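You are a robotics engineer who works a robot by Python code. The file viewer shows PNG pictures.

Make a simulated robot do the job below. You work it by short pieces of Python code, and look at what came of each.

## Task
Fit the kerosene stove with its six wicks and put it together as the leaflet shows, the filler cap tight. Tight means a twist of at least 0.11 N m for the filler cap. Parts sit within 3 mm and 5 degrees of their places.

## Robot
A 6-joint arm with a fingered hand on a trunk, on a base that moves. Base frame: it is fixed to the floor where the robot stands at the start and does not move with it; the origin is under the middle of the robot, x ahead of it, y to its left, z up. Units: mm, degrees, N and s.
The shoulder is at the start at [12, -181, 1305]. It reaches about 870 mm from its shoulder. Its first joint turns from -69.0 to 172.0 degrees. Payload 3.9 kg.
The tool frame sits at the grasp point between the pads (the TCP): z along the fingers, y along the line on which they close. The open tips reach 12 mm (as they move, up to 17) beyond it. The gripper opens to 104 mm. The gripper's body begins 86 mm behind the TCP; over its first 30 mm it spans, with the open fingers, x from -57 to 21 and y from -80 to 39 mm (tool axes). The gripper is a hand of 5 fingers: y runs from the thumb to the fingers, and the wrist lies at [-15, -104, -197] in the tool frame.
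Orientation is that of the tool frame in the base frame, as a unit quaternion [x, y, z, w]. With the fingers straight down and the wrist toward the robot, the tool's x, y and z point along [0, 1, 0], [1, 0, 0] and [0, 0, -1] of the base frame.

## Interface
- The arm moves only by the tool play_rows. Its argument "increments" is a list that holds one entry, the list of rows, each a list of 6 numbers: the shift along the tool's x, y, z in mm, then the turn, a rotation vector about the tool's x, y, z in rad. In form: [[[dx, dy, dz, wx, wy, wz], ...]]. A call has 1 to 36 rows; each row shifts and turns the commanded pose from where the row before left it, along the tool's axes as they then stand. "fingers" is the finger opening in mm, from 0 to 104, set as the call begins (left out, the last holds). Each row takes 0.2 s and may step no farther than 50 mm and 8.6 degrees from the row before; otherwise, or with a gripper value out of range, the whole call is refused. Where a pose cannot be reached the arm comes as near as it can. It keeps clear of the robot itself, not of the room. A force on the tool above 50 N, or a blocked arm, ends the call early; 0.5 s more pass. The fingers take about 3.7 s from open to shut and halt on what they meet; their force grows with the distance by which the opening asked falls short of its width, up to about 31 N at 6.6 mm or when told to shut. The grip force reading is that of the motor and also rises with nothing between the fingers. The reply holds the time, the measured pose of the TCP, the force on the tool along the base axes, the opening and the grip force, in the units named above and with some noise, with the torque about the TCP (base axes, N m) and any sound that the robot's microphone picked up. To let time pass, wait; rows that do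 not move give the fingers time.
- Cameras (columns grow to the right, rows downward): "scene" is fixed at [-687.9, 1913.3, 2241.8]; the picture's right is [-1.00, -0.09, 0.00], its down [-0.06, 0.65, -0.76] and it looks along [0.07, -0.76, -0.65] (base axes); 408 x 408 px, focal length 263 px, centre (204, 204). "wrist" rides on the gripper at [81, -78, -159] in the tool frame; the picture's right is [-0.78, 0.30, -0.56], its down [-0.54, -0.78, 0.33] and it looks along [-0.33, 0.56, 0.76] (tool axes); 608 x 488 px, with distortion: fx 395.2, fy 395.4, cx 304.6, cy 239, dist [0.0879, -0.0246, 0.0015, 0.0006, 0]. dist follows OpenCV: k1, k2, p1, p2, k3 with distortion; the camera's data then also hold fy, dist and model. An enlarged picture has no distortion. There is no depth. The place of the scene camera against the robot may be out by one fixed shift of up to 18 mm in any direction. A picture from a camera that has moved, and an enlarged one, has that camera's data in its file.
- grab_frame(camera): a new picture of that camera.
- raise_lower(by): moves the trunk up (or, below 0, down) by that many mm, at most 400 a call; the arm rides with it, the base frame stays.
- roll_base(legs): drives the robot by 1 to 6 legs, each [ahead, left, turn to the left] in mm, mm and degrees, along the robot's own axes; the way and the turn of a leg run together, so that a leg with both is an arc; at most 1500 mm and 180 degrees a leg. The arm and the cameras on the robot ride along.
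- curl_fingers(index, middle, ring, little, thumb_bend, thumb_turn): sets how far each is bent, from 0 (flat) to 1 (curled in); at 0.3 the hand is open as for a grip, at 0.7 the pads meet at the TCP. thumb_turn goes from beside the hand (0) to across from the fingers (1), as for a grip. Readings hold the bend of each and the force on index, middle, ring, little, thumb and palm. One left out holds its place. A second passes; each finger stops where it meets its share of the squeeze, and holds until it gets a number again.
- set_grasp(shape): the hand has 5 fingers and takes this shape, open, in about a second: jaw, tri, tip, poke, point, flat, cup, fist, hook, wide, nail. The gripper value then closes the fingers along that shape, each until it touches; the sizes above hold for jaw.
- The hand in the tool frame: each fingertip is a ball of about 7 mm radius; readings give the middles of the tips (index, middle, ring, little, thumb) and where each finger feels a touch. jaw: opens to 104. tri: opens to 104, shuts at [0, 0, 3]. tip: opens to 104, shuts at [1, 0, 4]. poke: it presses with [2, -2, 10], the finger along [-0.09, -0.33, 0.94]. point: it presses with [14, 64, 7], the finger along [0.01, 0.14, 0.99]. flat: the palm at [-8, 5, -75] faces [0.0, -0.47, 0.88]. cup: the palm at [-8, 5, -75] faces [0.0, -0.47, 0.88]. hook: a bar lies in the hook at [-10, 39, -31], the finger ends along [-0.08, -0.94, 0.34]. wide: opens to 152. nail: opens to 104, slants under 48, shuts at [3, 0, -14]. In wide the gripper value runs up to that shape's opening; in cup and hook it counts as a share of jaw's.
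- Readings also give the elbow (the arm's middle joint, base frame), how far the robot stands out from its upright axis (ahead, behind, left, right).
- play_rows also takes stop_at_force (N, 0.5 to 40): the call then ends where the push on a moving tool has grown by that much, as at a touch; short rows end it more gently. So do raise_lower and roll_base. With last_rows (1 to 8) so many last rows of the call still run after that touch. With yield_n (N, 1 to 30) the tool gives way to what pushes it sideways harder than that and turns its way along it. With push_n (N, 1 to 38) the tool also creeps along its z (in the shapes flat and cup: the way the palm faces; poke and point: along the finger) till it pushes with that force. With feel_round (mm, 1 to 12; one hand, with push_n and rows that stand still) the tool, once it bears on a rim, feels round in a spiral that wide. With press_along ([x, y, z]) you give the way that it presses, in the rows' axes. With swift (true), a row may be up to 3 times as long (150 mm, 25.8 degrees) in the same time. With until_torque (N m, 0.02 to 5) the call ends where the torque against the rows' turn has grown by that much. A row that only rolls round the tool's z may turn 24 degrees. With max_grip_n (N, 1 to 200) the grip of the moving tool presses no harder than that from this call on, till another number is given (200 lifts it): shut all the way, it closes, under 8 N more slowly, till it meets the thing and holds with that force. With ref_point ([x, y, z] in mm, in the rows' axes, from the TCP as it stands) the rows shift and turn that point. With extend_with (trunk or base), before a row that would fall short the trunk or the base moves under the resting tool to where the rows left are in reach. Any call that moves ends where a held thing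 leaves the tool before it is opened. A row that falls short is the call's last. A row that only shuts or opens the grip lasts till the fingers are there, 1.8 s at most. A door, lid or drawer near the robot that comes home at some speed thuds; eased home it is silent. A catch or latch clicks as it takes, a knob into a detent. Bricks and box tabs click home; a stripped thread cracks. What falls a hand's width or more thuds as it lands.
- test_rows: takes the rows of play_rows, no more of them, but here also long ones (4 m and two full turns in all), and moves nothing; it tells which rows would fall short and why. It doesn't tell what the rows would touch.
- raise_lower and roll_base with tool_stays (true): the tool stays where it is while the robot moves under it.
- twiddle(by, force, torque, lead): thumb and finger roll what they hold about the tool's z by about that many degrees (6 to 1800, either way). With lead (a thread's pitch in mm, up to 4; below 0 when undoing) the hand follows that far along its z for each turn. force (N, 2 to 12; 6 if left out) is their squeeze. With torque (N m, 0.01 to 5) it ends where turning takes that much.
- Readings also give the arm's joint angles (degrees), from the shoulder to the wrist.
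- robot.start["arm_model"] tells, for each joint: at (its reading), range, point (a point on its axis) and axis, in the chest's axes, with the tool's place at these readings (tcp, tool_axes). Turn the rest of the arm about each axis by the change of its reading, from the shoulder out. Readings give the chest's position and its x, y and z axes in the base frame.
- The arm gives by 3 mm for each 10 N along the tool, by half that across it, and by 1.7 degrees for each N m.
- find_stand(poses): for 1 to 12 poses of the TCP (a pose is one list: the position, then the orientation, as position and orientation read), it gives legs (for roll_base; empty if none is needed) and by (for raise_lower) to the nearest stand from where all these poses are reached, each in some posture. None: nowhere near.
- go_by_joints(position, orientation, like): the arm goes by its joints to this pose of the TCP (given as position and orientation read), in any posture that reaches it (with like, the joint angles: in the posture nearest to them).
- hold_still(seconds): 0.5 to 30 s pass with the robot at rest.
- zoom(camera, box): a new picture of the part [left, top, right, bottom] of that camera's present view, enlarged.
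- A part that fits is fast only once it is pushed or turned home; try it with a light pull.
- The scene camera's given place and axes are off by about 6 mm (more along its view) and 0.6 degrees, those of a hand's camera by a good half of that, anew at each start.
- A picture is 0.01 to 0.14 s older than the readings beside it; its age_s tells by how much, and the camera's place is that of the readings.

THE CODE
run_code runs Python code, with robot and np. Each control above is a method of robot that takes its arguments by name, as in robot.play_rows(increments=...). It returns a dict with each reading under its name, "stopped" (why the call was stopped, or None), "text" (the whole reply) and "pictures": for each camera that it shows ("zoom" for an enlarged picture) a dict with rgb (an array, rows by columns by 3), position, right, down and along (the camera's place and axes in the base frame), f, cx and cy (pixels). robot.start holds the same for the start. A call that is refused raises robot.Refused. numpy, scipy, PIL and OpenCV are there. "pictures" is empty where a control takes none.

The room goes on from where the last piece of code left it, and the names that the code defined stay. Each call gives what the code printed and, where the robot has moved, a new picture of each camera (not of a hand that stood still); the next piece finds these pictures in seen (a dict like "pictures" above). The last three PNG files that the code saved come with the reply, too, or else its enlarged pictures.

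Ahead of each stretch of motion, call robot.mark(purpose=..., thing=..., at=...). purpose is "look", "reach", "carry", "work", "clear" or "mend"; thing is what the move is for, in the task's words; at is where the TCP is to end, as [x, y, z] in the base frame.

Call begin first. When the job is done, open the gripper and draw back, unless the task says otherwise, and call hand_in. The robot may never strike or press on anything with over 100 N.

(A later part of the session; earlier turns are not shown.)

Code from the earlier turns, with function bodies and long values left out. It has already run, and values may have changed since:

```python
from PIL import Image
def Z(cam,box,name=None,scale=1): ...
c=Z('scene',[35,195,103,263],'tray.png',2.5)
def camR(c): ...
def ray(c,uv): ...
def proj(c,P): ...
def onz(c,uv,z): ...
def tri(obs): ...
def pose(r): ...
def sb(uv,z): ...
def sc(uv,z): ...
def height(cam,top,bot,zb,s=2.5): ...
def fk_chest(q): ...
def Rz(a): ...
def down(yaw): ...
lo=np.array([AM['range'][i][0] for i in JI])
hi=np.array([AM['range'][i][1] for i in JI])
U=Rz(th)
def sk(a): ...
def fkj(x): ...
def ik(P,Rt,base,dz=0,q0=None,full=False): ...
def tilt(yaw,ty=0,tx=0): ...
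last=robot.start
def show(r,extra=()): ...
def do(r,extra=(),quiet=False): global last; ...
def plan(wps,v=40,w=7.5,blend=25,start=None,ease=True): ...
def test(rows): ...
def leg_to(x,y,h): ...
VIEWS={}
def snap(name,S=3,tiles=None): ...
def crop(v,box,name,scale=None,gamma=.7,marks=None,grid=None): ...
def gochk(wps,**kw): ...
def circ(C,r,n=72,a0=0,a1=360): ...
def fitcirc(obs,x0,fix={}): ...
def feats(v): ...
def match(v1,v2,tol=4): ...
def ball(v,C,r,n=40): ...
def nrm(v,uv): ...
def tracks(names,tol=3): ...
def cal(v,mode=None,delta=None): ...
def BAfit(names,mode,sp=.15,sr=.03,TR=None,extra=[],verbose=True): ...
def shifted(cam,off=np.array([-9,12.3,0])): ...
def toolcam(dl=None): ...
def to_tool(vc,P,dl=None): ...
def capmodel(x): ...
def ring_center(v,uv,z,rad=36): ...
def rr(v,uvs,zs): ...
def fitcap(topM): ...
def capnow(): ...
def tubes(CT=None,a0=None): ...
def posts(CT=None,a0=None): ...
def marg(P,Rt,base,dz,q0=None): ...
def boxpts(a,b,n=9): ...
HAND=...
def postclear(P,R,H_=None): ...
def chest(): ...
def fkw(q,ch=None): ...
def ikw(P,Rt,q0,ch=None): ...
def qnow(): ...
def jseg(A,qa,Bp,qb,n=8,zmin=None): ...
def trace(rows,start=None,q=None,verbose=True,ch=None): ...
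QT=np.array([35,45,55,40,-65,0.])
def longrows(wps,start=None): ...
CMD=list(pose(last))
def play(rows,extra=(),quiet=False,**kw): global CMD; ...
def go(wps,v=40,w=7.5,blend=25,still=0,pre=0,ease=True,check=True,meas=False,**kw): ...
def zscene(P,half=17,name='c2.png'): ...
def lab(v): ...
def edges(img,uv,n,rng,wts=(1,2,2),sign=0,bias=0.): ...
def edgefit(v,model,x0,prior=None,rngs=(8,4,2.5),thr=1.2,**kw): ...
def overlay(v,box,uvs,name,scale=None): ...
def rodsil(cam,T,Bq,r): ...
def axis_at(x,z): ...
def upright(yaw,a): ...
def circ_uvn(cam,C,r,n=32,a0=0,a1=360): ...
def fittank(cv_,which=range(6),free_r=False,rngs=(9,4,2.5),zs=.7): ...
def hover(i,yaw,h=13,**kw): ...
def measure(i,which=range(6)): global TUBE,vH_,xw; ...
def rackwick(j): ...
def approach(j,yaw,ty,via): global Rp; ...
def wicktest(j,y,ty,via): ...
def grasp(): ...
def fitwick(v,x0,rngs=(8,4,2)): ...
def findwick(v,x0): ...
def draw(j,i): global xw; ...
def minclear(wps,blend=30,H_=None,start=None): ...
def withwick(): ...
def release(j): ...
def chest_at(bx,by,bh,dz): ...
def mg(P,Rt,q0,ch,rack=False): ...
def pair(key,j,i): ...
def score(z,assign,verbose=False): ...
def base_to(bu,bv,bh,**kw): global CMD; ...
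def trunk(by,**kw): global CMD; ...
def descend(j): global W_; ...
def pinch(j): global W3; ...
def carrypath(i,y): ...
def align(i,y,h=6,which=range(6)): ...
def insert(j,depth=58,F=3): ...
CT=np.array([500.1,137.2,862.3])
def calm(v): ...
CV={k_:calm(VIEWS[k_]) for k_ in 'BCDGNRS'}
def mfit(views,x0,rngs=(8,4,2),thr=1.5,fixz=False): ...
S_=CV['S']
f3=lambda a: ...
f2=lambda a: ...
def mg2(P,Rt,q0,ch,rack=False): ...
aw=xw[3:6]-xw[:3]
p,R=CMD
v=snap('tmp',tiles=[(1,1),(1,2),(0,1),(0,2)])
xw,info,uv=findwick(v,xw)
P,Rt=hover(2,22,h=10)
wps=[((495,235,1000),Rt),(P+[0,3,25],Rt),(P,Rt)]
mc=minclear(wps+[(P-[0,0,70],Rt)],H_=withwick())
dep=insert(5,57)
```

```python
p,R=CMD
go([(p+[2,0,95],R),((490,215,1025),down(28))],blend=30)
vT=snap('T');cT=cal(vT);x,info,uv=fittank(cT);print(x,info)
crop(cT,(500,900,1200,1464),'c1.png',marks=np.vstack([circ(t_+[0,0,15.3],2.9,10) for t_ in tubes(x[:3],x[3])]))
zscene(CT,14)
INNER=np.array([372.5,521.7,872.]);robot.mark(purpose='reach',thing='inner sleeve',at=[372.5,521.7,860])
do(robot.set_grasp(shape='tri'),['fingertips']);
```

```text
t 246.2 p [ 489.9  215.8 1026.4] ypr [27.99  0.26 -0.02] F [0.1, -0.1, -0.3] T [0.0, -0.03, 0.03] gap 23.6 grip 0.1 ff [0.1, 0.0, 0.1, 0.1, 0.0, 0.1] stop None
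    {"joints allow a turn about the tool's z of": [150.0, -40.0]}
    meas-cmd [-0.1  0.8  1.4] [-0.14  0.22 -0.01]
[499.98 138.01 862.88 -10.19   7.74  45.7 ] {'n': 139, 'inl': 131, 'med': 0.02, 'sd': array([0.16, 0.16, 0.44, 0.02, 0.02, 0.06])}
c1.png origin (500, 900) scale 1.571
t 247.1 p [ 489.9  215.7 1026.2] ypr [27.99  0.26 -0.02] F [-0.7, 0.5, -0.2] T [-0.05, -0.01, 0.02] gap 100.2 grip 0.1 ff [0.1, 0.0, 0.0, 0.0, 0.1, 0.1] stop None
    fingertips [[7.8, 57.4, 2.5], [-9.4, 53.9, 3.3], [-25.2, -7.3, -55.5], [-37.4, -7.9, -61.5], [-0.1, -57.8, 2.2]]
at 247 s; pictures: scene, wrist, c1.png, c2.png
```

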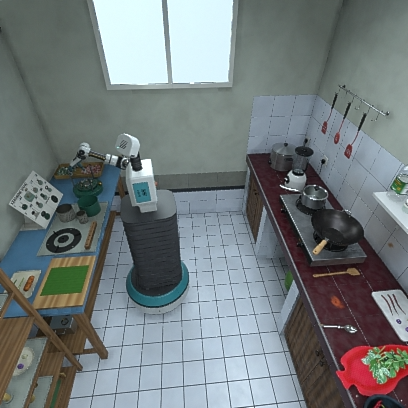

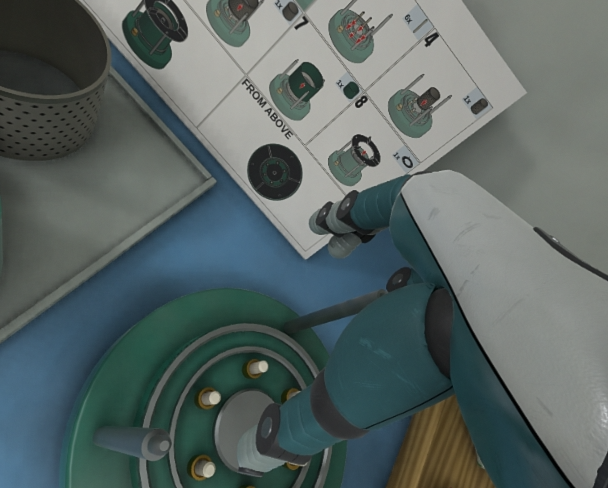

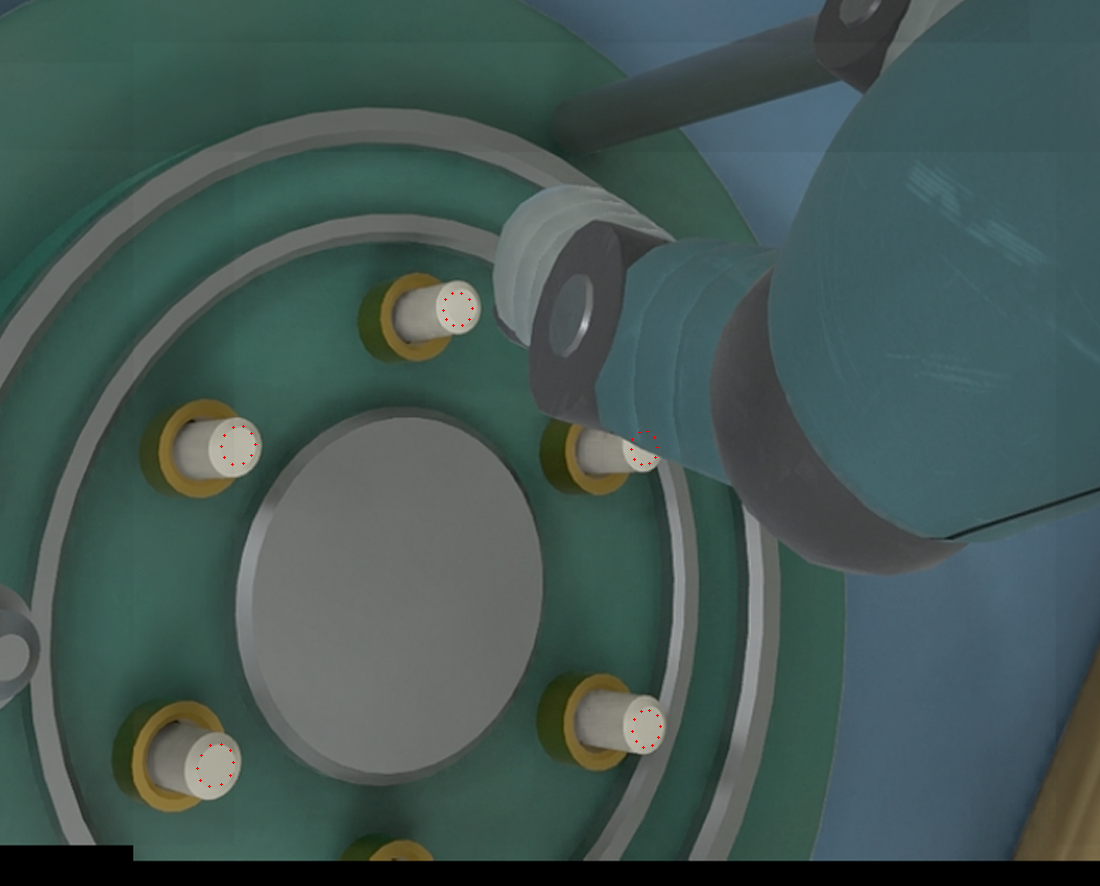

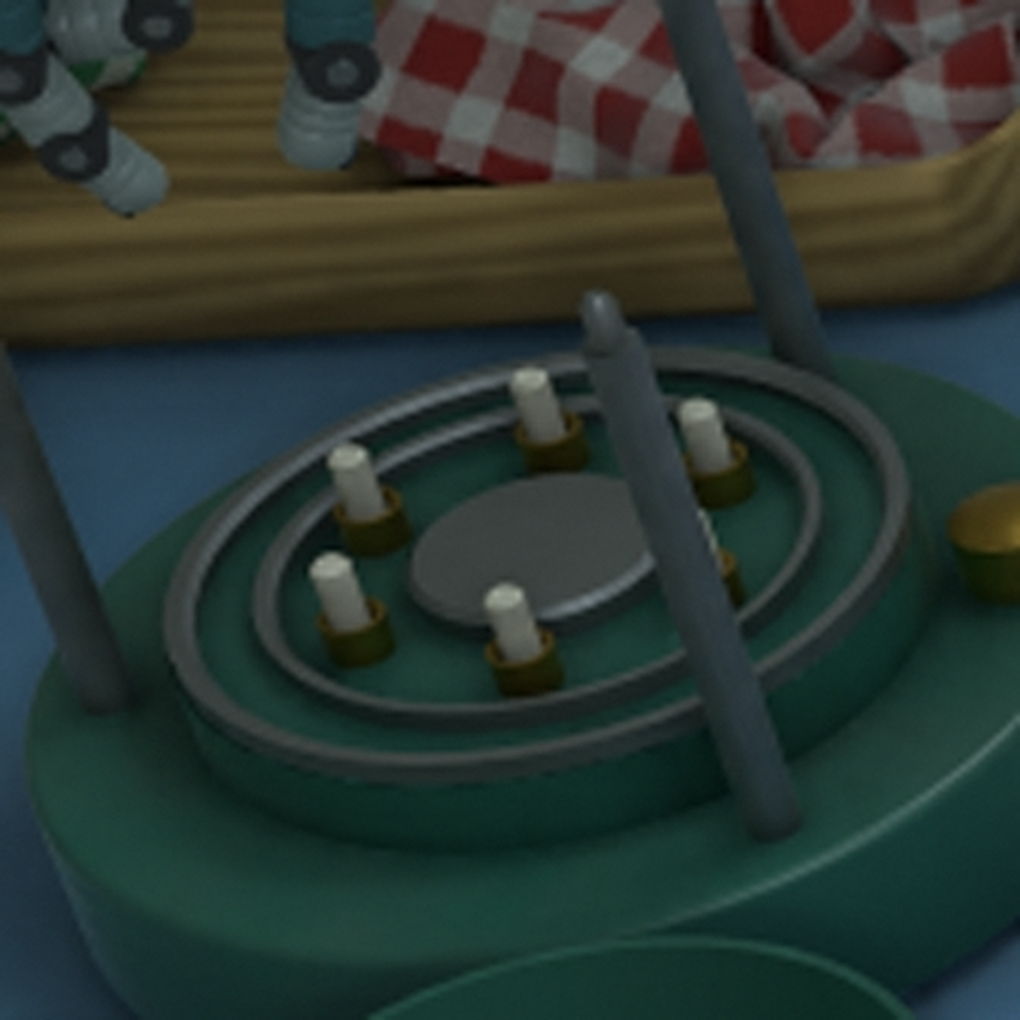

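```python
CT=np.array([499.8,137.6,862.3])
Rp=down(36)
go([((440,400,990),down(34)),(INNER+[0,0,70],Rp),(INNER+[0,0,28],Rp)],blend=30,fingers=86)
vU=snap('U');cU=cal(vU);x,e=mfit([cU],np.r_[INNER,34.1],fixz=True,rngs=(6,3,2));print(x,e,last['fingertips'])
crop(cU,(400,600,1300,1400),'c1.png',marks=np.r_[circ(x[:3],x[3]),circ(x[:3]-[0,0,84],x[3])]);
```

```text
t 250.2 p [370.5 520.1 900.1] ypr [35.9  -0.05 -0.1 ] F [0.2, -0.3, 0.4] T [-0.03, -0.04, -0.06] gap 87.3 grip 0.1 ff [0.0, 0.1, 0.0, 0.0, 0.0, 0.0] stop None
    {"joints allow a turn about the tool's z of": [30.0, -70.0]}
    meas-cmd [-2.  -1.6  0.1] [-0.05 -0.1  -0.1 ]
[373.42 521.9  872.    34.35] 0.05 [[7.9, 50.1, 3.8], [-8.3, 49.5, 4.2], [-25.4, -6.5, -54.5], [-37.4, -7.9, -61.5], [-0.1, -50.6, 2.7]]
c1.png origin (400, 600) scale 1.222
at 250 s; pictures: scene, wrist, c1.png
```

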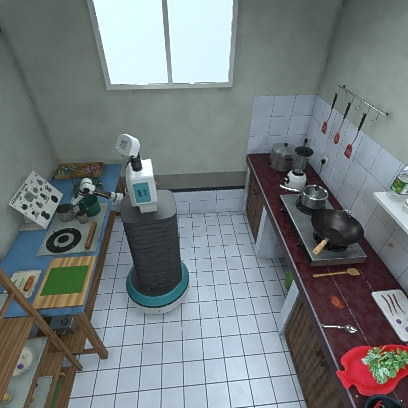

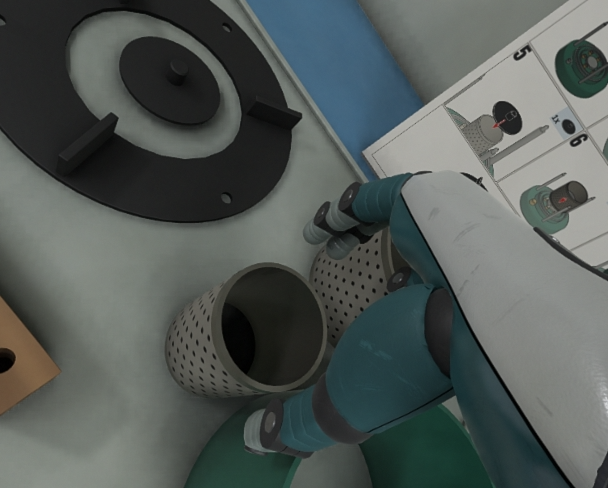

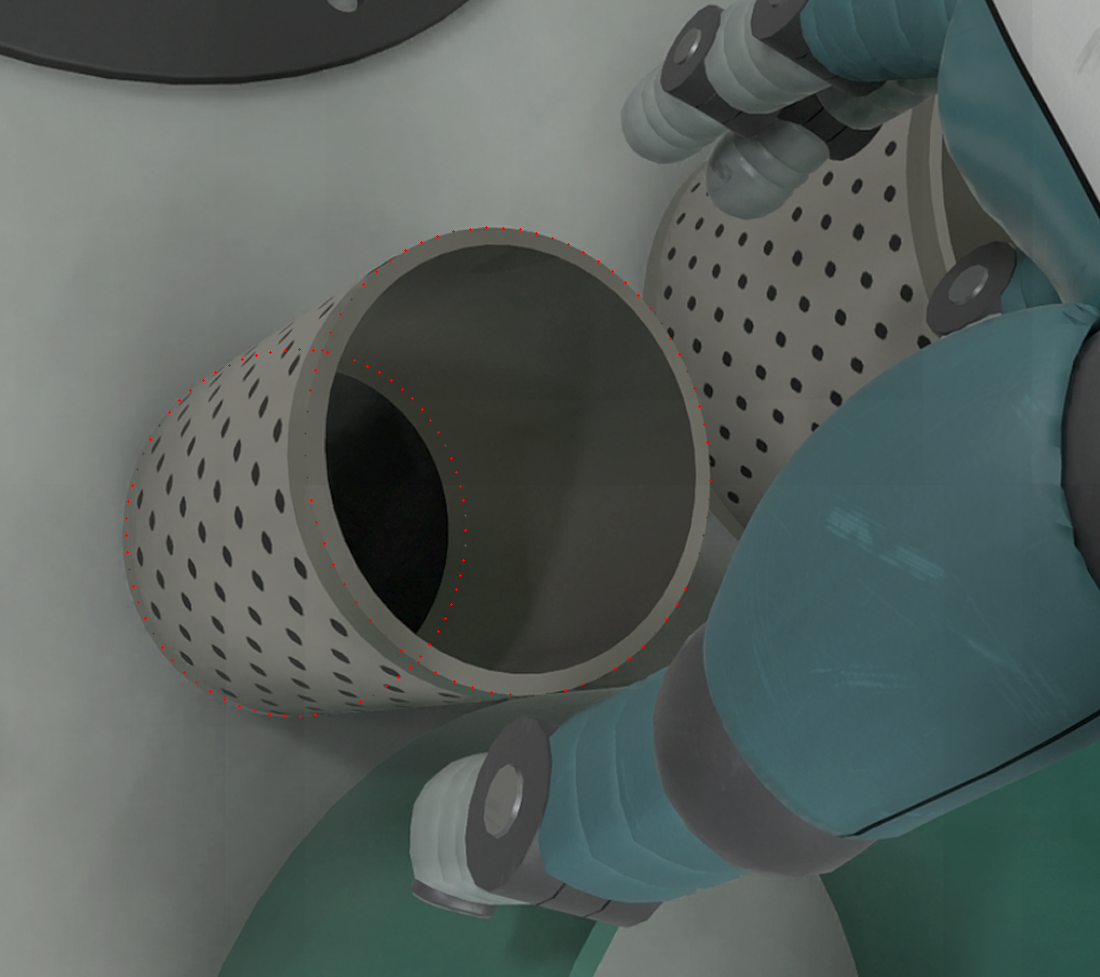

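```python
def fitcyl(v,ro,ri,h,x0,rngs=(10,5,2.5),free=False,thr=1.5):
    "tube in the tool frame: x = top centre, lean x, lean y (deg)"
    tc=toolcam()
    def geo(x):
        a=np.array([np.tan(np.radians(x[3])),np.tan(np.radians(x[4])),1]);a/=np.linalg.norm(a);T=x[:3]
        w=tc['position']-T;w-=a*(w@a);D=np.linalg.norm(w);w/=D;return T,a,w,np.cross(a,w),D
    def model(x):
        T,a,w,sd,D=geo(x);r1,r2,hh=(x[5:8] if free else (ro,ri,h));P=[];N=[];Tn=[]
        lim=np.degrees(np.arccos(min(ro/D0,.95)))
        for C,r,a0,a1,n in ((T,r1,0,357,120),(T,r2,0,357,120),(T+hh*a,r1,-lim,lim,60),(T+hh*a,r2,180-45,180+45,40)):
            t=np.radians(np.linspace(a0,a1,n));nn=np.outer(np.cos(t),w)+np.outer(np.sin(t),sd);P.append(C+r*nn);Tn.append(np.cross(a,nn))
        P=np.vstack(P);uv=proj(tc,P);tn=proj(tc,P+.1*np.vstack(Tn))-uv;tn/=np.linalg.norm(tn,axis=1)[:,None];return uv,np.c_[tn[:,1],-tn[:,0]]
    x0=np.array(x0,float)[:5];D0=geo(x0)[4]
    if free:x0=np.r_[x0,ro,ri,h]
    x,info=edgefit(v,model,x0,prior=lambda x:(x-x0)/([10,10,.05,1,1,2,2,3] if free else [10,10,10,10,10]),rngs=rngs,thr=thr,bias=.7)
    T,a=geo(x)[:2];return x,info,model(x)[0],T+(x[7] if free else h)*a,a
p,R=pose(last);SI=x[:3].copy()
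xs,info,uv,Bs,As=fitcyl(vU,34.35,31.5,84,np.r_[R.T@(SI-p),0,0],rngs=(4,2),free=True);print(xs,info)
RI=tuple(xs[5:8])
go([(SI+[0,0,-10],Rp)],v=14)
play([[0.]*6],fingers=0,max_grip_n=8,extra=['fingertips'])
robot.mark(purpose='carry',thing='inner sleeve',at=[499.8,137.6,926])
v=snap('tmp');p,R=pose(last);xs,info,uv,Bs,As=fitcyl(v,*RI,np.r_[R.T@(SI-p),0,0]);print(xs,info);overlay(v,(450,650,1250,1300),uv,'c1.png');
```

```text
[-0.21  3.41 28.1   0.17 -0.12 34.37 31.56 85.68] {'n': 327, 'inl': 322, 'med': 0.02, 'sd': array([0.02, 0.02, 0.05, 0.02, 0.02, 0.01, 0.01, 0.11])}
t 251.5 p [373.6 520.3 861.5] ypr [35.9  -0.05 -0.1 ] F [-0.5, -0.1, 0.4] T [-0.02, 0.0, 0.0] gap 87.3 grip 0.1 ff [0.0, 0.1, 0.0, 0.0, 0.0, 0.0] stop None
    {"joints allow a turn about the tool's z of": [30.0, -80.0]}
    meas-cmd [ 0.18 -1.6  -0.5 ] [-0.05 -0.1  -0.1 ]
t 253.5 p [373.8 520.4 861.9] ypr [35.9  -0.05 -0.1 ] F [0.0, 0.0, 0.5] T [0.02, 0.02, -0.04] gap 61.3 grip 7.8 ff [4.0, 3.8, 0.1, 0.1, 7.6, 0.1] stop None
    fingertips [[8.3, 37.1, 3.8], [-8.4, 36.0, 4.9], [-25.3, -7.2, -60.3], [-36.7, -8.1, -66.5], [0.1, -40.0, 2.9]]
    {'mean force': [-0.11, 0.05, 0.23], 'touch': [[7.5, 31.6, 4.5], [-7.4, 31.5, 4.3], None, None, [-0.4, -35.3, 3.2]], "joints allow a turn about the tool's z of": [30.0, -80.0]}
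    meas-cmd [ 0.33 -1.02  0.05] [-0.04 -0.07 -0.07]
[ 0.25 -0.03 -9.89  0.21 -0.19] {'n': 238, 'inl': 229, 'med': 0.03, 'sd': array([0.02, 0.02, 0.04, 0.01, 0.01])}
c1.png (450, 650) 1.5
at 253 s; pictures: scene, wrist, c1.png
```

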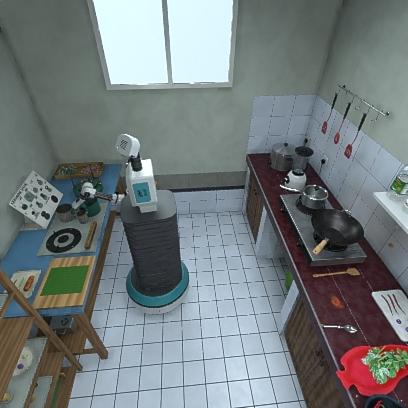

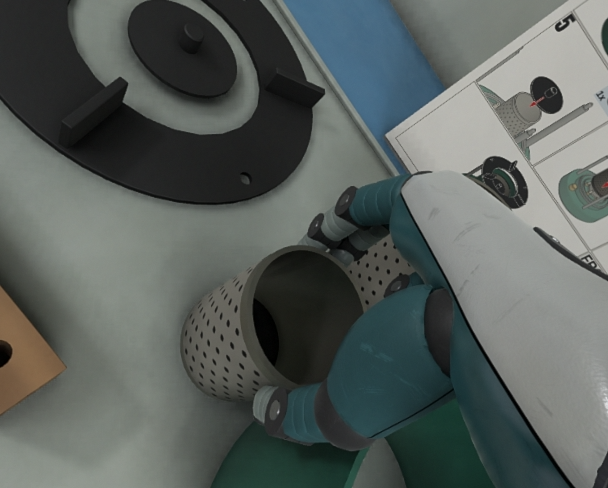

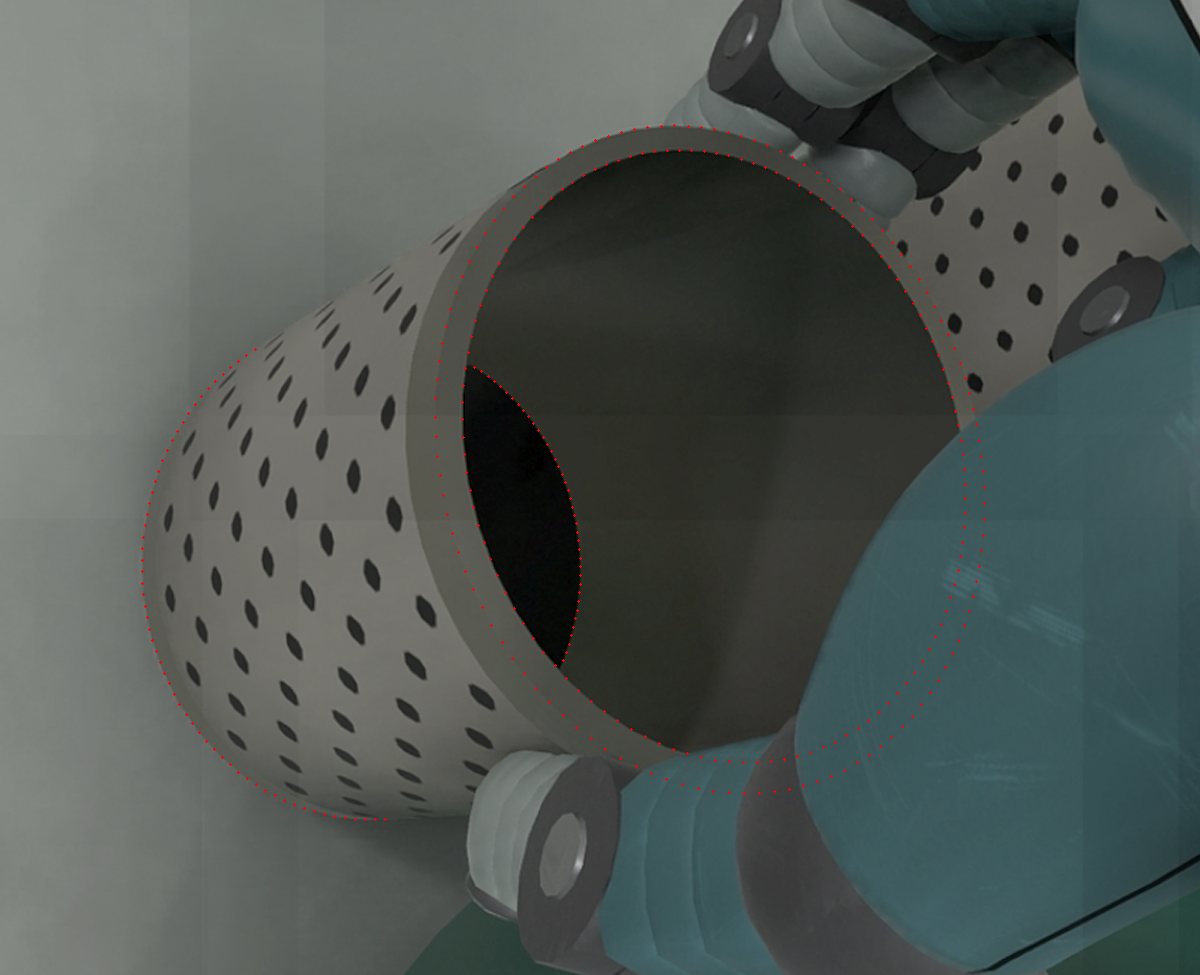

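```python
RI=tuple(np.array(RI)*.994)
def cylpts(r,z0,z1): return np.vstack([circ((0,0,z),r,36) for z in np.linspace(z0,z1,6)])
HTRI=np.vstack([HAND,boxpts((-18,20,-80),(20,62,10)),boxpts((-11,-62,-70),(15,-35,10),5),cylpts(34.5,-10,76)])
p,R=CMD
wps=[(p+[1,4,135],R),((500,330,1015),down(24)),((500,150,1000),down(12)),((499.3,137.3,965),down(12))]
print(minclear(wps+[((500,137.5,925),down(12))],H_=HTRI))
go(wps,blend=30)
def meascyl(dims,which=range(6),rngs=(10,5,2.5),box=(250,600,1300,1464)):
    global xs,Bs,As,TC_
    v=snap('tmp');p,R=pose(last);xs,info,uv,Bs,As=fitcyl(v,*dims,xs,rngs=rngs);print('part',xs,info['inl'],info['n'],info['med'])
    x,info,uvt=fittank(cal(v),which,rngs=(7,4,2.5));print('tank',x,info['inl'],info['n'],info['med']);TC_=x[:3]
    print('centre - bottom',x[:2]-(p+R@Bs)[:2],'bottom z',(p+R@Bs)[2]-x[2]+862.3,'lean',(R@As)[:2]*57.3)
    overlay(v,box,np.r_[uv,uvt],'c1.png')
meascyl(RI)
```

```text
(np.float64(16.6), np.float64(0.83), np.float64(0.1))
t 257.5 p [500.3 138.3 964.5] ypr [12.02  0.32  0.03] F [-0.3, -0.4, -0.4] T [0.01, 0.03, 0.02] gap 61.3 grip 7.6 ff [4.2, 3.8, 0.1, 0.1, 8.0, 0.0] stop None
    {'touch': [[8.4, 31.7, 4.5], [-7.4, 30.6, 3.9], None, None, [0.0, -34.9, 3.2]], "joints allow a turn about the tool's z of": [120.0, -30.0]}
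    meas-cmd [ 1.   1.  -0.5] [-0.03  0.32  0.02]
part [  0.82  -0.37 -10.84  -0.45  -0.22] 260 267 0.03
tank [499.42 137.46 862.57 -10.2    7.74  45.67] 126 138 0.23
centre - bottom [ 0.25 -0.81] bottom z 889.9091853060349 lean [-0.44 -0.52]
c1.png (250, 600) 1.143
at 257 s; pictures: scene, wrist, c1.png
```

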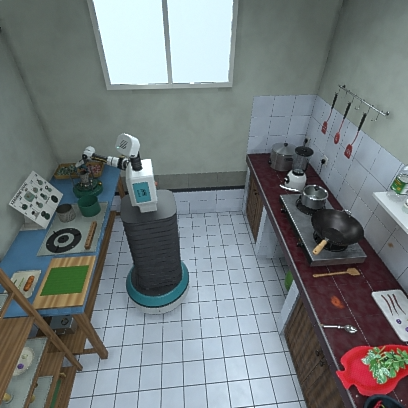

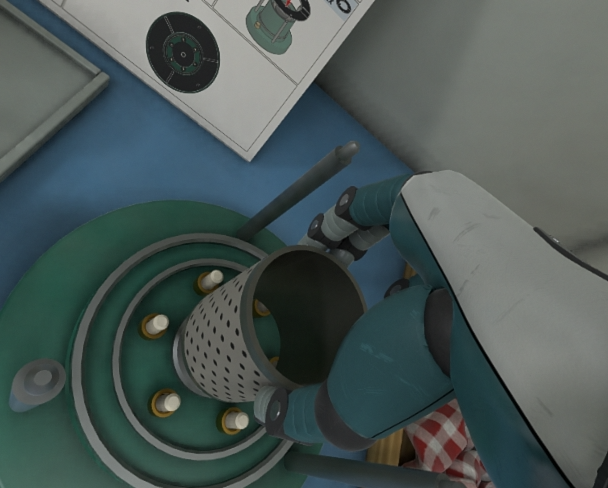

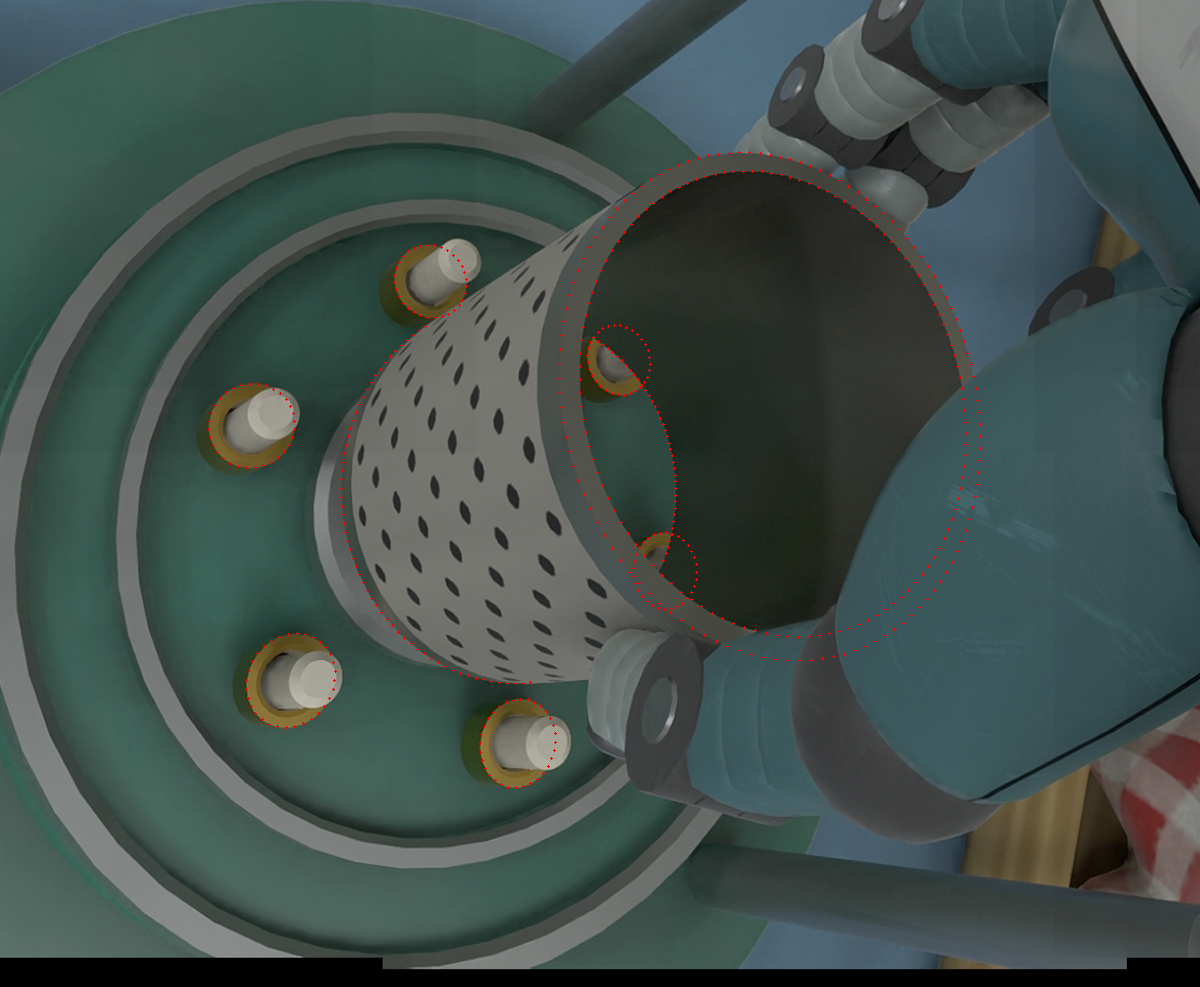

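```python
def seat(yaw,zend=848,F=3,v=4):
    Rt=upright(yaw,As);p,R=pose(last);zb=(p+R@Bs)[2]
    P=lambda z:np.r_[TC_[:2],z]-Rt@Bs
    go([(P(zb-5),Rt),(P(zend),Rt)],v=v,blend=3,stop_at_force=F)
seat(12)
meascyl(RI,[1,2,3,4])
```

```text
t 260.5 p [501.2 137.4 923.1] ypr [12.18 -0.21  0.47] F [-0.5, -0.5, 2.4] T [0.0, -0.02, -0.01] gap 61.1 grip 8.6 ff [4.5, 4.2, 0.0, 0.1, 8.0, 0.0] stop None
    {'touch': [[8.3, 32.1, 3.7], [-6.5, 32.0, 4.0], None, None, [0.4, -35.3, 2.3]], "joints allow a turn about the tool's z of": [110.0, -30.0]}
    meas-cmd [1.22 0.58 0.78] [0.02 0.01 0.18]
part [  0.72  -0.25 -11.17  -0.7   -0.18] 206 218 0.03
tank [499.87 137.55 861.72 -10.01   7.72  45.62] 90 97 0.23
centre - bottom [-1.02 -0.07] bottom z 849.68915594241 lean [ 0.08 -0.22]
c1.png (250, 600) 1.143
at 261 s; pictures: scene, wrist, c1.png
```

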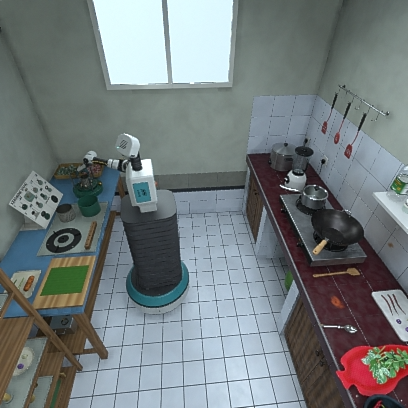

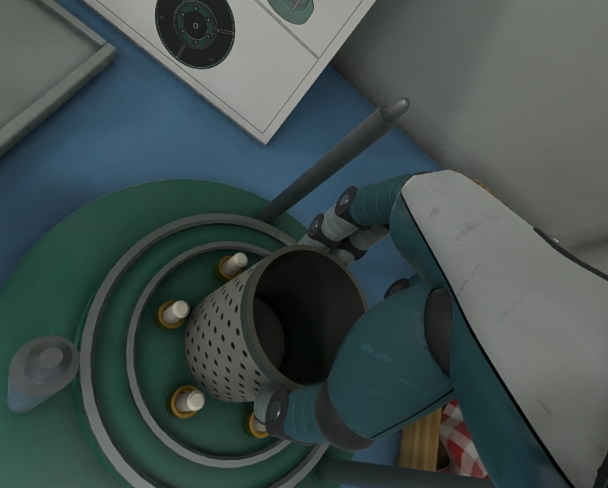

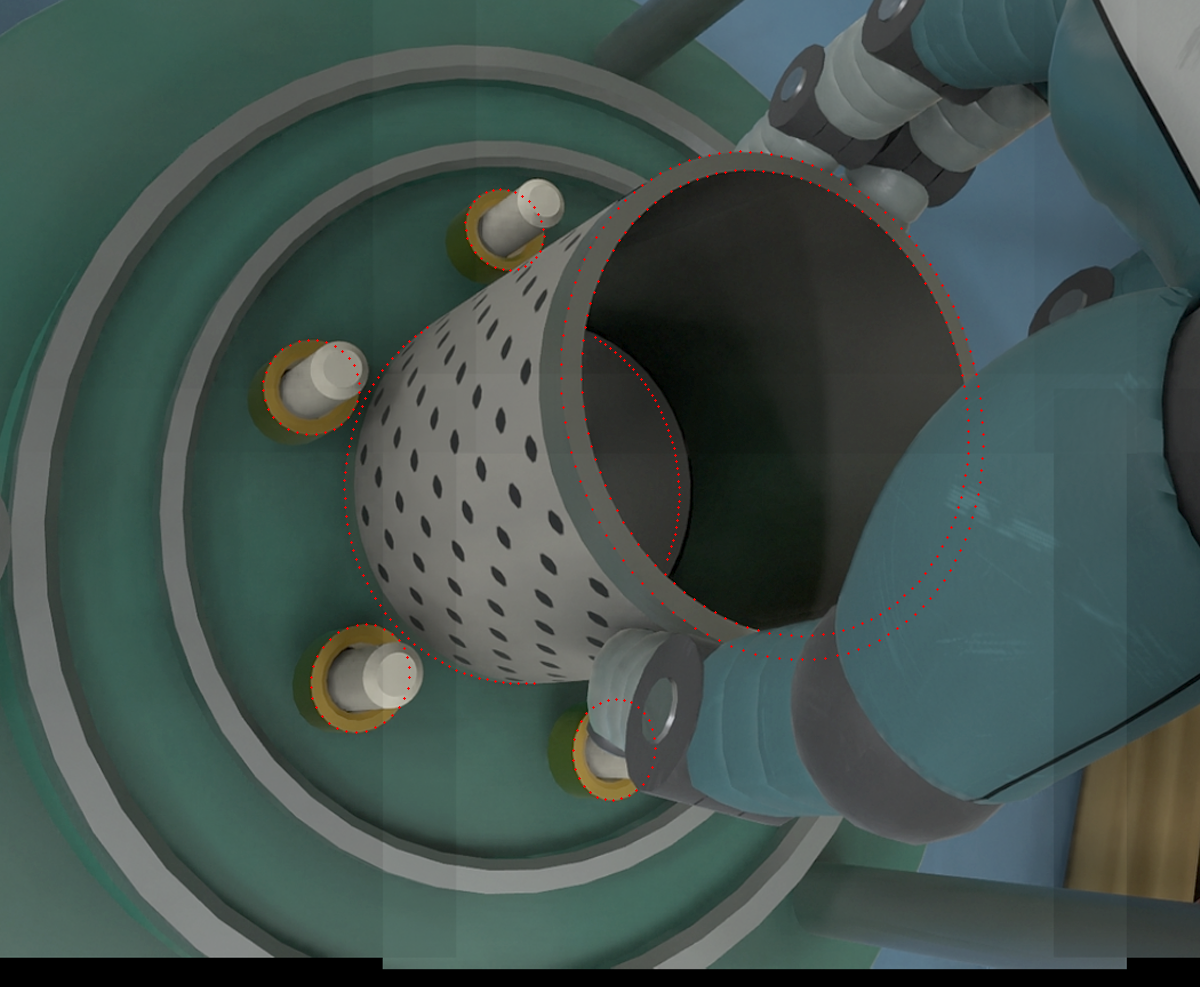

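```python
robot.mark(purpose='clear',thing='inner sleeve',at=[500,140,1015])
play([[0.]*6],fingers=82)
meascyl(RI,[1,2,3,4]);Image.open('c1.png').save('c0.png')
cv_=cal(VIEWS['tmp']);print('deck',height(cv_,np.array([293,685])/1.143+[250,600],np.array([311,680])/1.143+[250,600],TC_[2],1))
KNOB=np.array([437.7,725,811.6]);Rp=down(62)
robot.mark(purpose='reach',thing='flame disc',at=[437.7,725,811])
p,R=CMD
wps=[(p+[0,0,95],R),((490,300,1020),down(25)),((455,600,960),down(55)),(KNOB+[0,0,85],Rp),(KNOB+[0,0,35],Rp)]
go(wps[:2],blend=30,ease=True) if False else None
go(wps,blend=35)
vV=snap('V');cV=cal(vV);crop(cV,(450,650,1250,1350),'c1.png',gamma=.5,marks=circ(KNOB,6,16));
```

```text
t 261.9 p [501.6 138.2 921.7] ypr [12.18 -0.21  0.47] F [-0.2, 0.0, 1.9] T [0.0, -0.03, 0.0] gap 81.8 grip 0.1 ff [0.1, 0.0, 0.1, 0.0, 0.0, 0.1] stop None
    {'mean force': [0.28, -0.3, 0.74], "joints allow a turn about the tool's z of": [110.0, -30.0]}
    meas-cmd [ 1.25  1.21 -0.86] [0.01 0.01 0.13]
part [ -0.37  -0.4  -12.73  -0.4   -0.32] 198 210 0.03
tank [500.3  137.69 861.94 -10.03   7.72  45.63] 76 85 0.2
centre - bottom [-0.78 -0.02] bottom z 849.6170259525559 lean [-0.12  0.04]
c1.png (250, 600) 1.143
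deck (array([450.42, 152.74, 861.94]), array([450.11, 152.48, 852.45]))
t 266.6 p [435.4 724.4 845.4] ypr [61.98  0.11 -0.03] F [0.2, 0.0, 0.1] T [-0.01, 0.04, -0.01] gap 81.8 grip 0.1 ff [0.0, 0.0, 0.0, 0.0, 0.0, 0.0] stop None
    {"joints allow a turn about the tool's z of": [0.0, -40.0]}
    meas-cmd [-2.3 -0.6 -1.2] [-0.11  0.03 -0.02]
c1.png origin (450, 650) scale 1.375
at 267 s; pictures: scene, wrist, c0.png, c1.png
```

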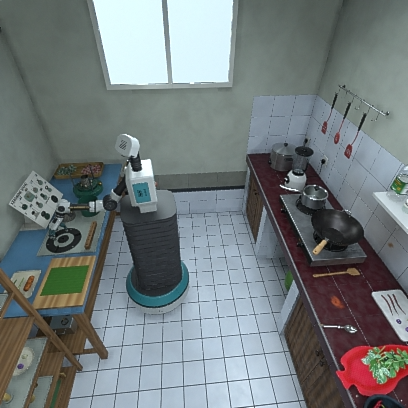

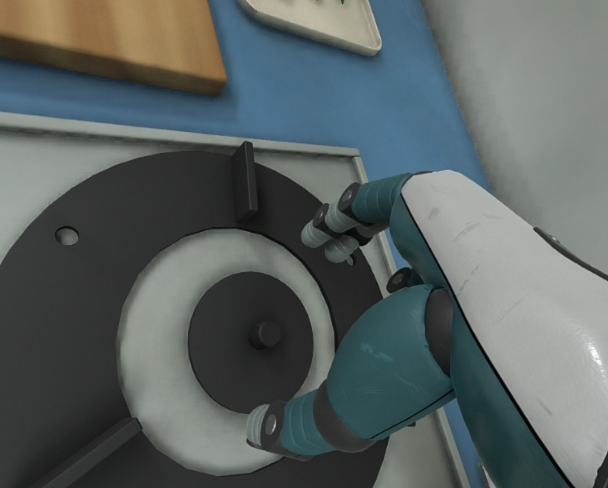

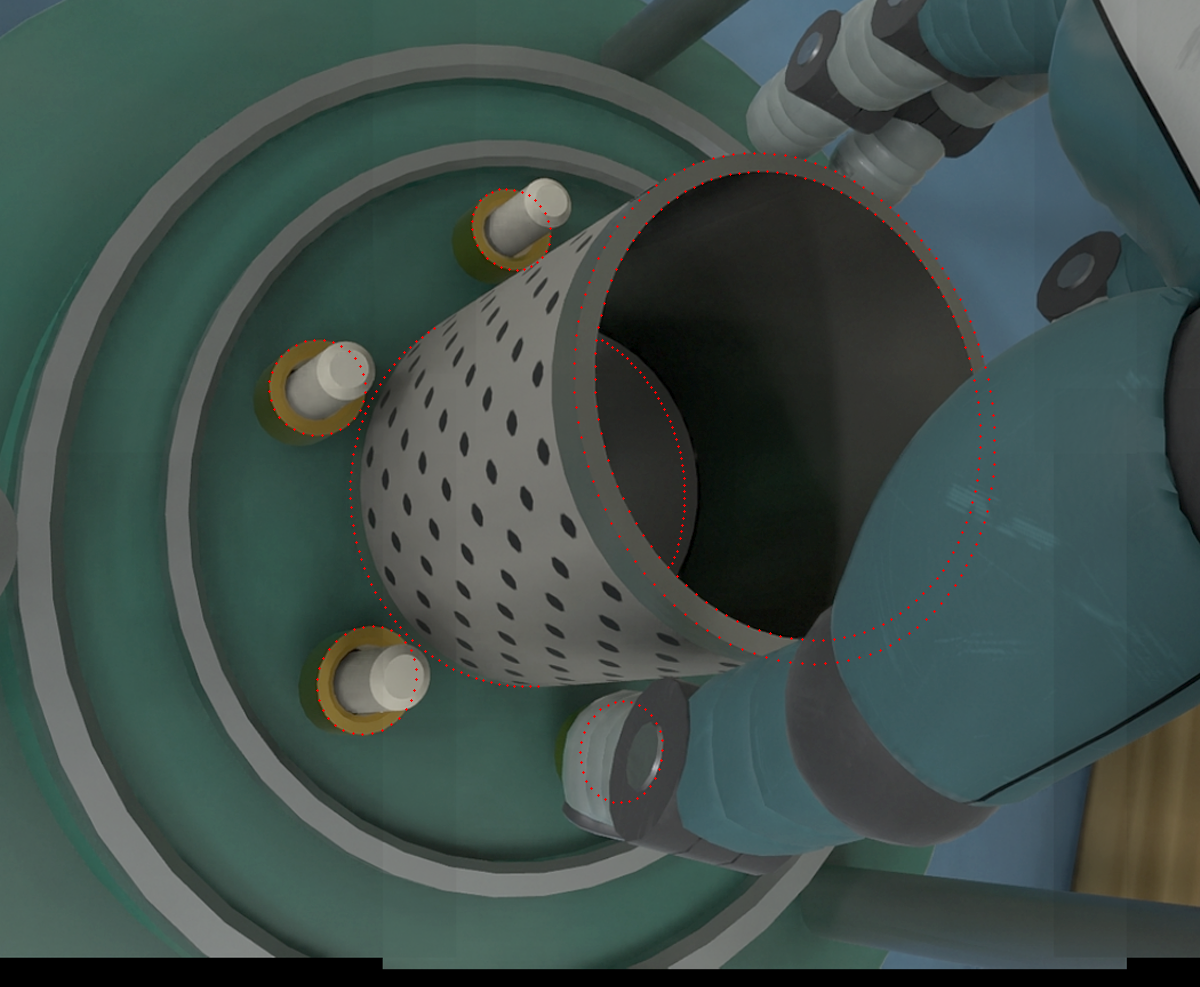

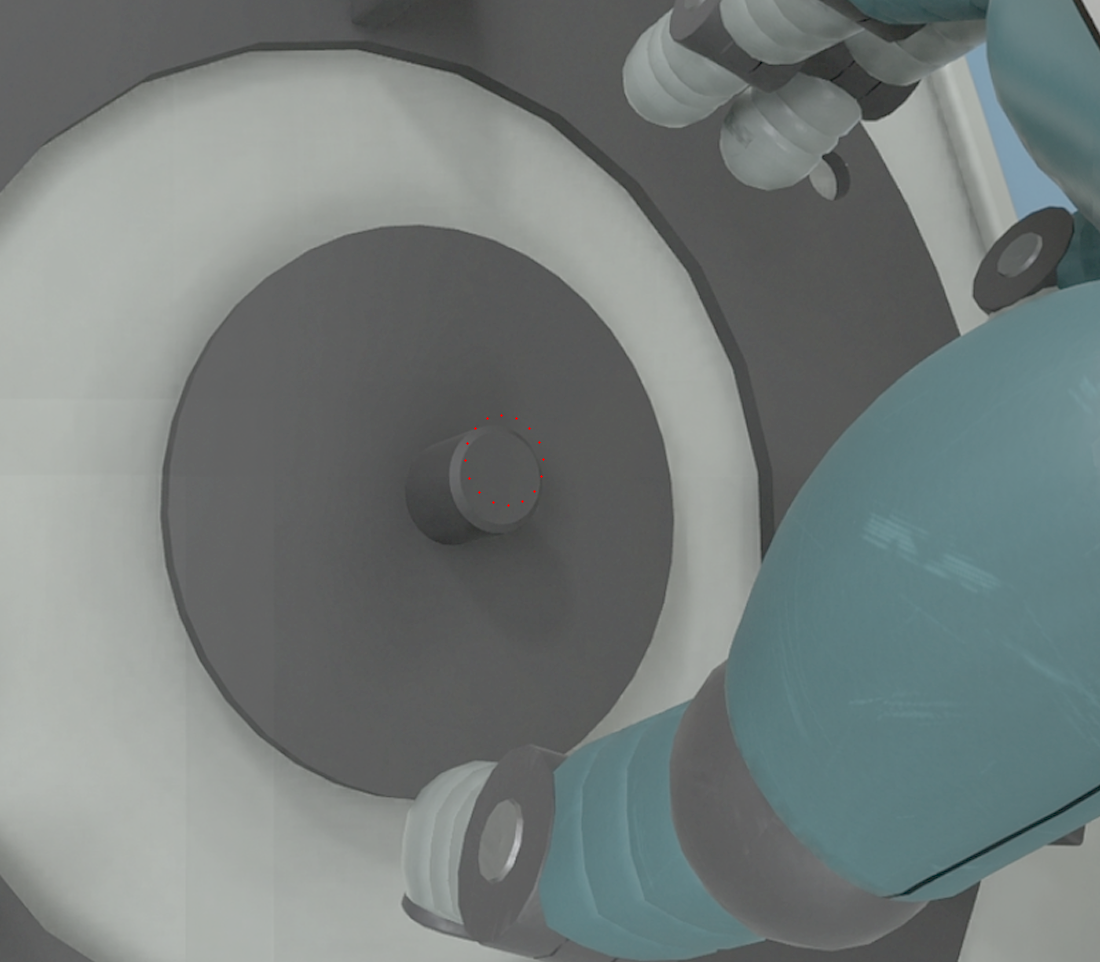

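```python
CV['U']=calm(vU);CV['V']=calm(vV)
fv=lambda a:np.array(a)/1.375+[450,650]
print(tri([(CV['R'],np.array([604,408])/3+[200,140]),(S_,np.array([581,351])/3+[260,280]),(CV['V'],fv((501,476)))]))
dv=fv([(415,225),(169,490),(674,520),(600,315),(240,305),(265,755),(640,665)])
ds=np.array([(430,113),(132,370),(910,520),(620,770),(740,217),(260,620)])/3+[260,280]
xd,e=fitcirc([(CV['V'],dv),(S_,ds)],(437,723,797,38));print(xd,e)
xd2,e=fitcirc([(cV,dv)],xd,{2:xd[2]});print(xd2,e)
o_,d_=ray(cV,fv((501,476)));t=np.dot(xd2[:2]-o_[:2],d_[:2])/np.dot(d_[:2],d_[:2]);print('knob top',o_+t*d_)
print('ring holes in V',onz(cV,(66*3+1,236*3),791))
crop(cV,(0,380,1200,1464),'c2.png',1,gamma=.5);
```

```text
(array([436.09, 723.19, 813.49]), [0.54, 0.58, 0.1])
[435.63 722.82 797.9   39.19] 0.5242078273145843
[435.3  721.99 797.9   39.33] 0.5967467822564357
knob top [435.21 722.4  814.71]
ring holes in V [336.28 775.19 791.  ]
c2.png origin (0, 380) scale 1
at 267 s; pictures: c2.png
```

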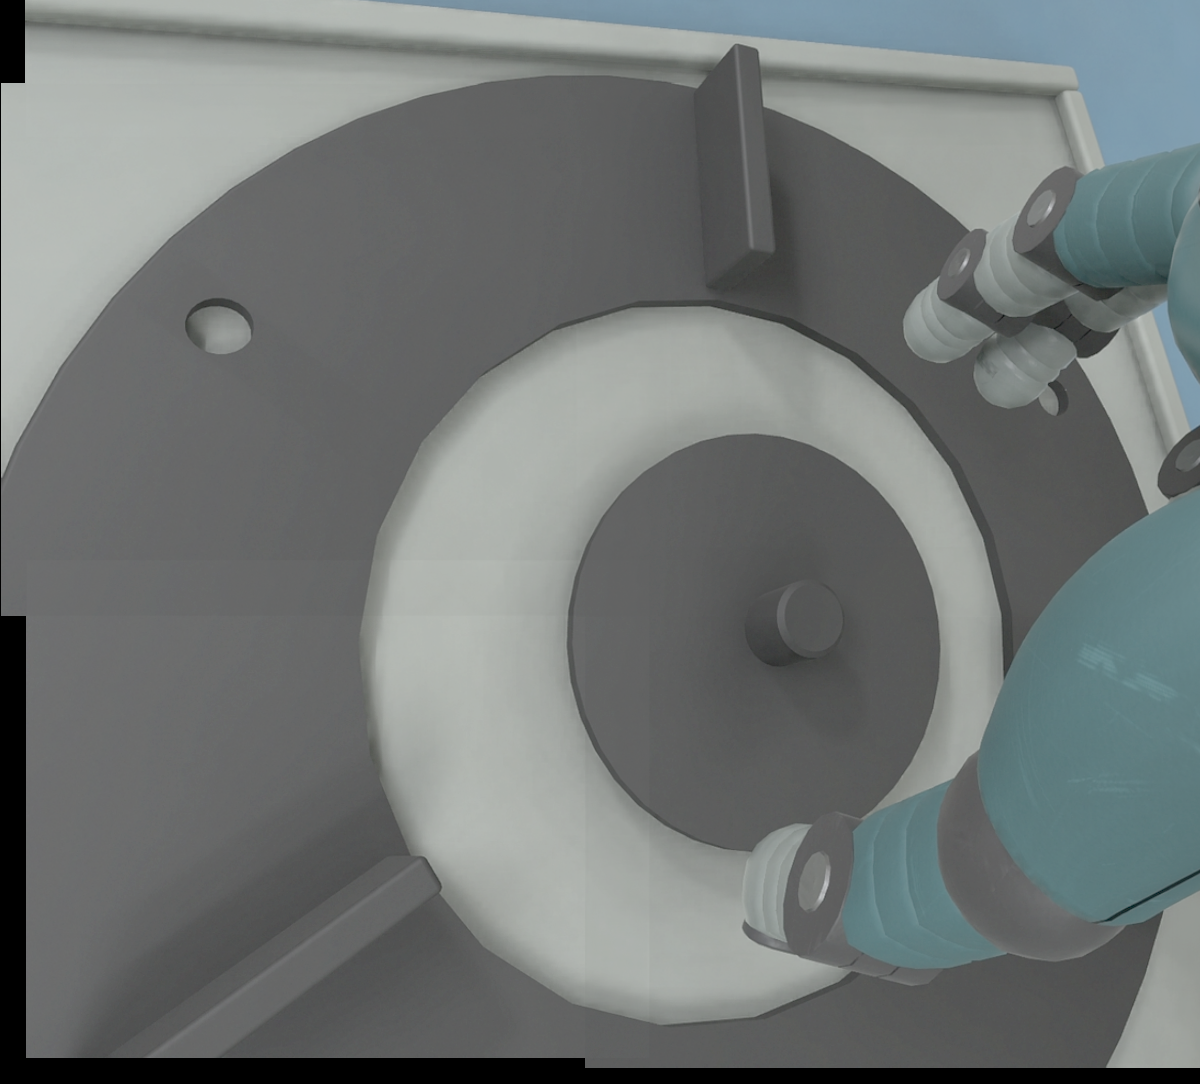

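```python
DISC=np.array([435.3,722.2,797.9])
go([(DISC+[0,0,32],Rp),(DISC+[0,0,14.5],Rp)],v=5,blend=3,fingers=30,stop_at_force=3)
def fitdisc(v,x0,r=39.3,hk=16.3,rk=6.1,free=False,rngs=(10,5,2.5)):
    tc=toolcam()
    def ax(x):
        a=np.array([np.tan(np.radians(x[3])),np.tan(np.radians(x[4])),1]);return a/np.linalg.norm(a)
    def model(x):
        a=ax(x);T=x[:3];w=tc['position']-T;w-=a*(w@a);w/=np.linalg.norm(w);sd=np.cross(a,w);r1,h1,r2,th=(x[5:9] if free else (r,hk,rk,DT));P=[];Tn=[]
        for C,rr_,a0,a1,n in ((T,r1,80,280,100),(T+th*a,r1,-65,65,60),(T-h1*a,r2,-70,70,24)):
            t=np.radians(np.linspace(a0,a1,n));nn=np.outer(np.cos(t),w)+np.outer(np.sin(t),sd);P.append(C+rr_*nn);Tn.append(np.cross(a,nn))
        P=np.vstack(P);uv=proj(tc,P);tn=proj(tc,P+.1*np.vstack(Tn))-uv;tn/=np.linalg.norm(tn,axis=1)[:,None];return uv,np.c_[tn[:,1],-tn[:,0]]
    x0=np.array(x0,float)[:5]
    if free:x0=np.r_[x0,r,hk,rk,DT]
    x,info=edgefit(v,model,x0,prior=lambda x:(x-x0)/([10,10,.05,.2,.2,2,2,.3,.3] if free else [10,10,10,10,10]),rngs=rngs,thr=.8,bias=.7)
    return x,info,model(x)[0],ax(x)
DT=2.
xq,info,uv,Aq=fitdisc(vV,np.r_[vV['R'].T@(DISC-vV['p']),0,0],free=True,rngs=(5,2.5));print(xq,info)
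DD=tuple(xq[5:8]);DT=xq[8]
v=snap('tmp');p,R=pose(last);xq,info,uv,Aq=fitdisc(v,np.r_[R.T@(DISC-p),0,0],*DD);print(xq,info,last['fingertips']);overlay(v,(550,650,1200,1250),uv,'c1.png');
```

```text
t 269.1 p [436.9 722.5 811.2] ypr [61.98  0.    0.  ] F [-0.5, 0.0, 0.4] T [0.04, -0.02, -0.03] gap 29.9 grip 0.0 ff [0.0, 0.7, 0.0, 0.0, 0.0, 0.0] stop None
    {'touch': [None, [-3.4, 19.3, 11.0], None, None, None], "joints allow a turn about the tool's z of": [10.0, -30.0]}
    meas-cmd [ 1.6  0.3 -1.2] [-0.   -0.   -0.02]
[-0.85 -1.76 47.5  -0.03  0.26 39.11 16.48  6.06  2.47] {'n': 177, 'inl': 174, 'med': 0.05, 'sd': array([0.04, 0.04, 0.05, 0.09, 0.09, 0.02, 0.22, 0.06, 0.21])}
[ 0.36  0.62 13.92  0.02  0.14] {'n': 163, 'inl': 143, 'med': 0.22, 'sd': array([0.02, 0.03, 0.06, 0.05, 0.05])} [[9.2, 22.5, 4.2], [-8.7, 22.0, 4.1], [-25.0, -6.6, -55.1], [-36.7, -7.7, -62.1], [0.4, -22.7, 3.5]]
c1.png (550, 650) 1.667
at 269 s; pictures: scene, wrist, c1.png
```

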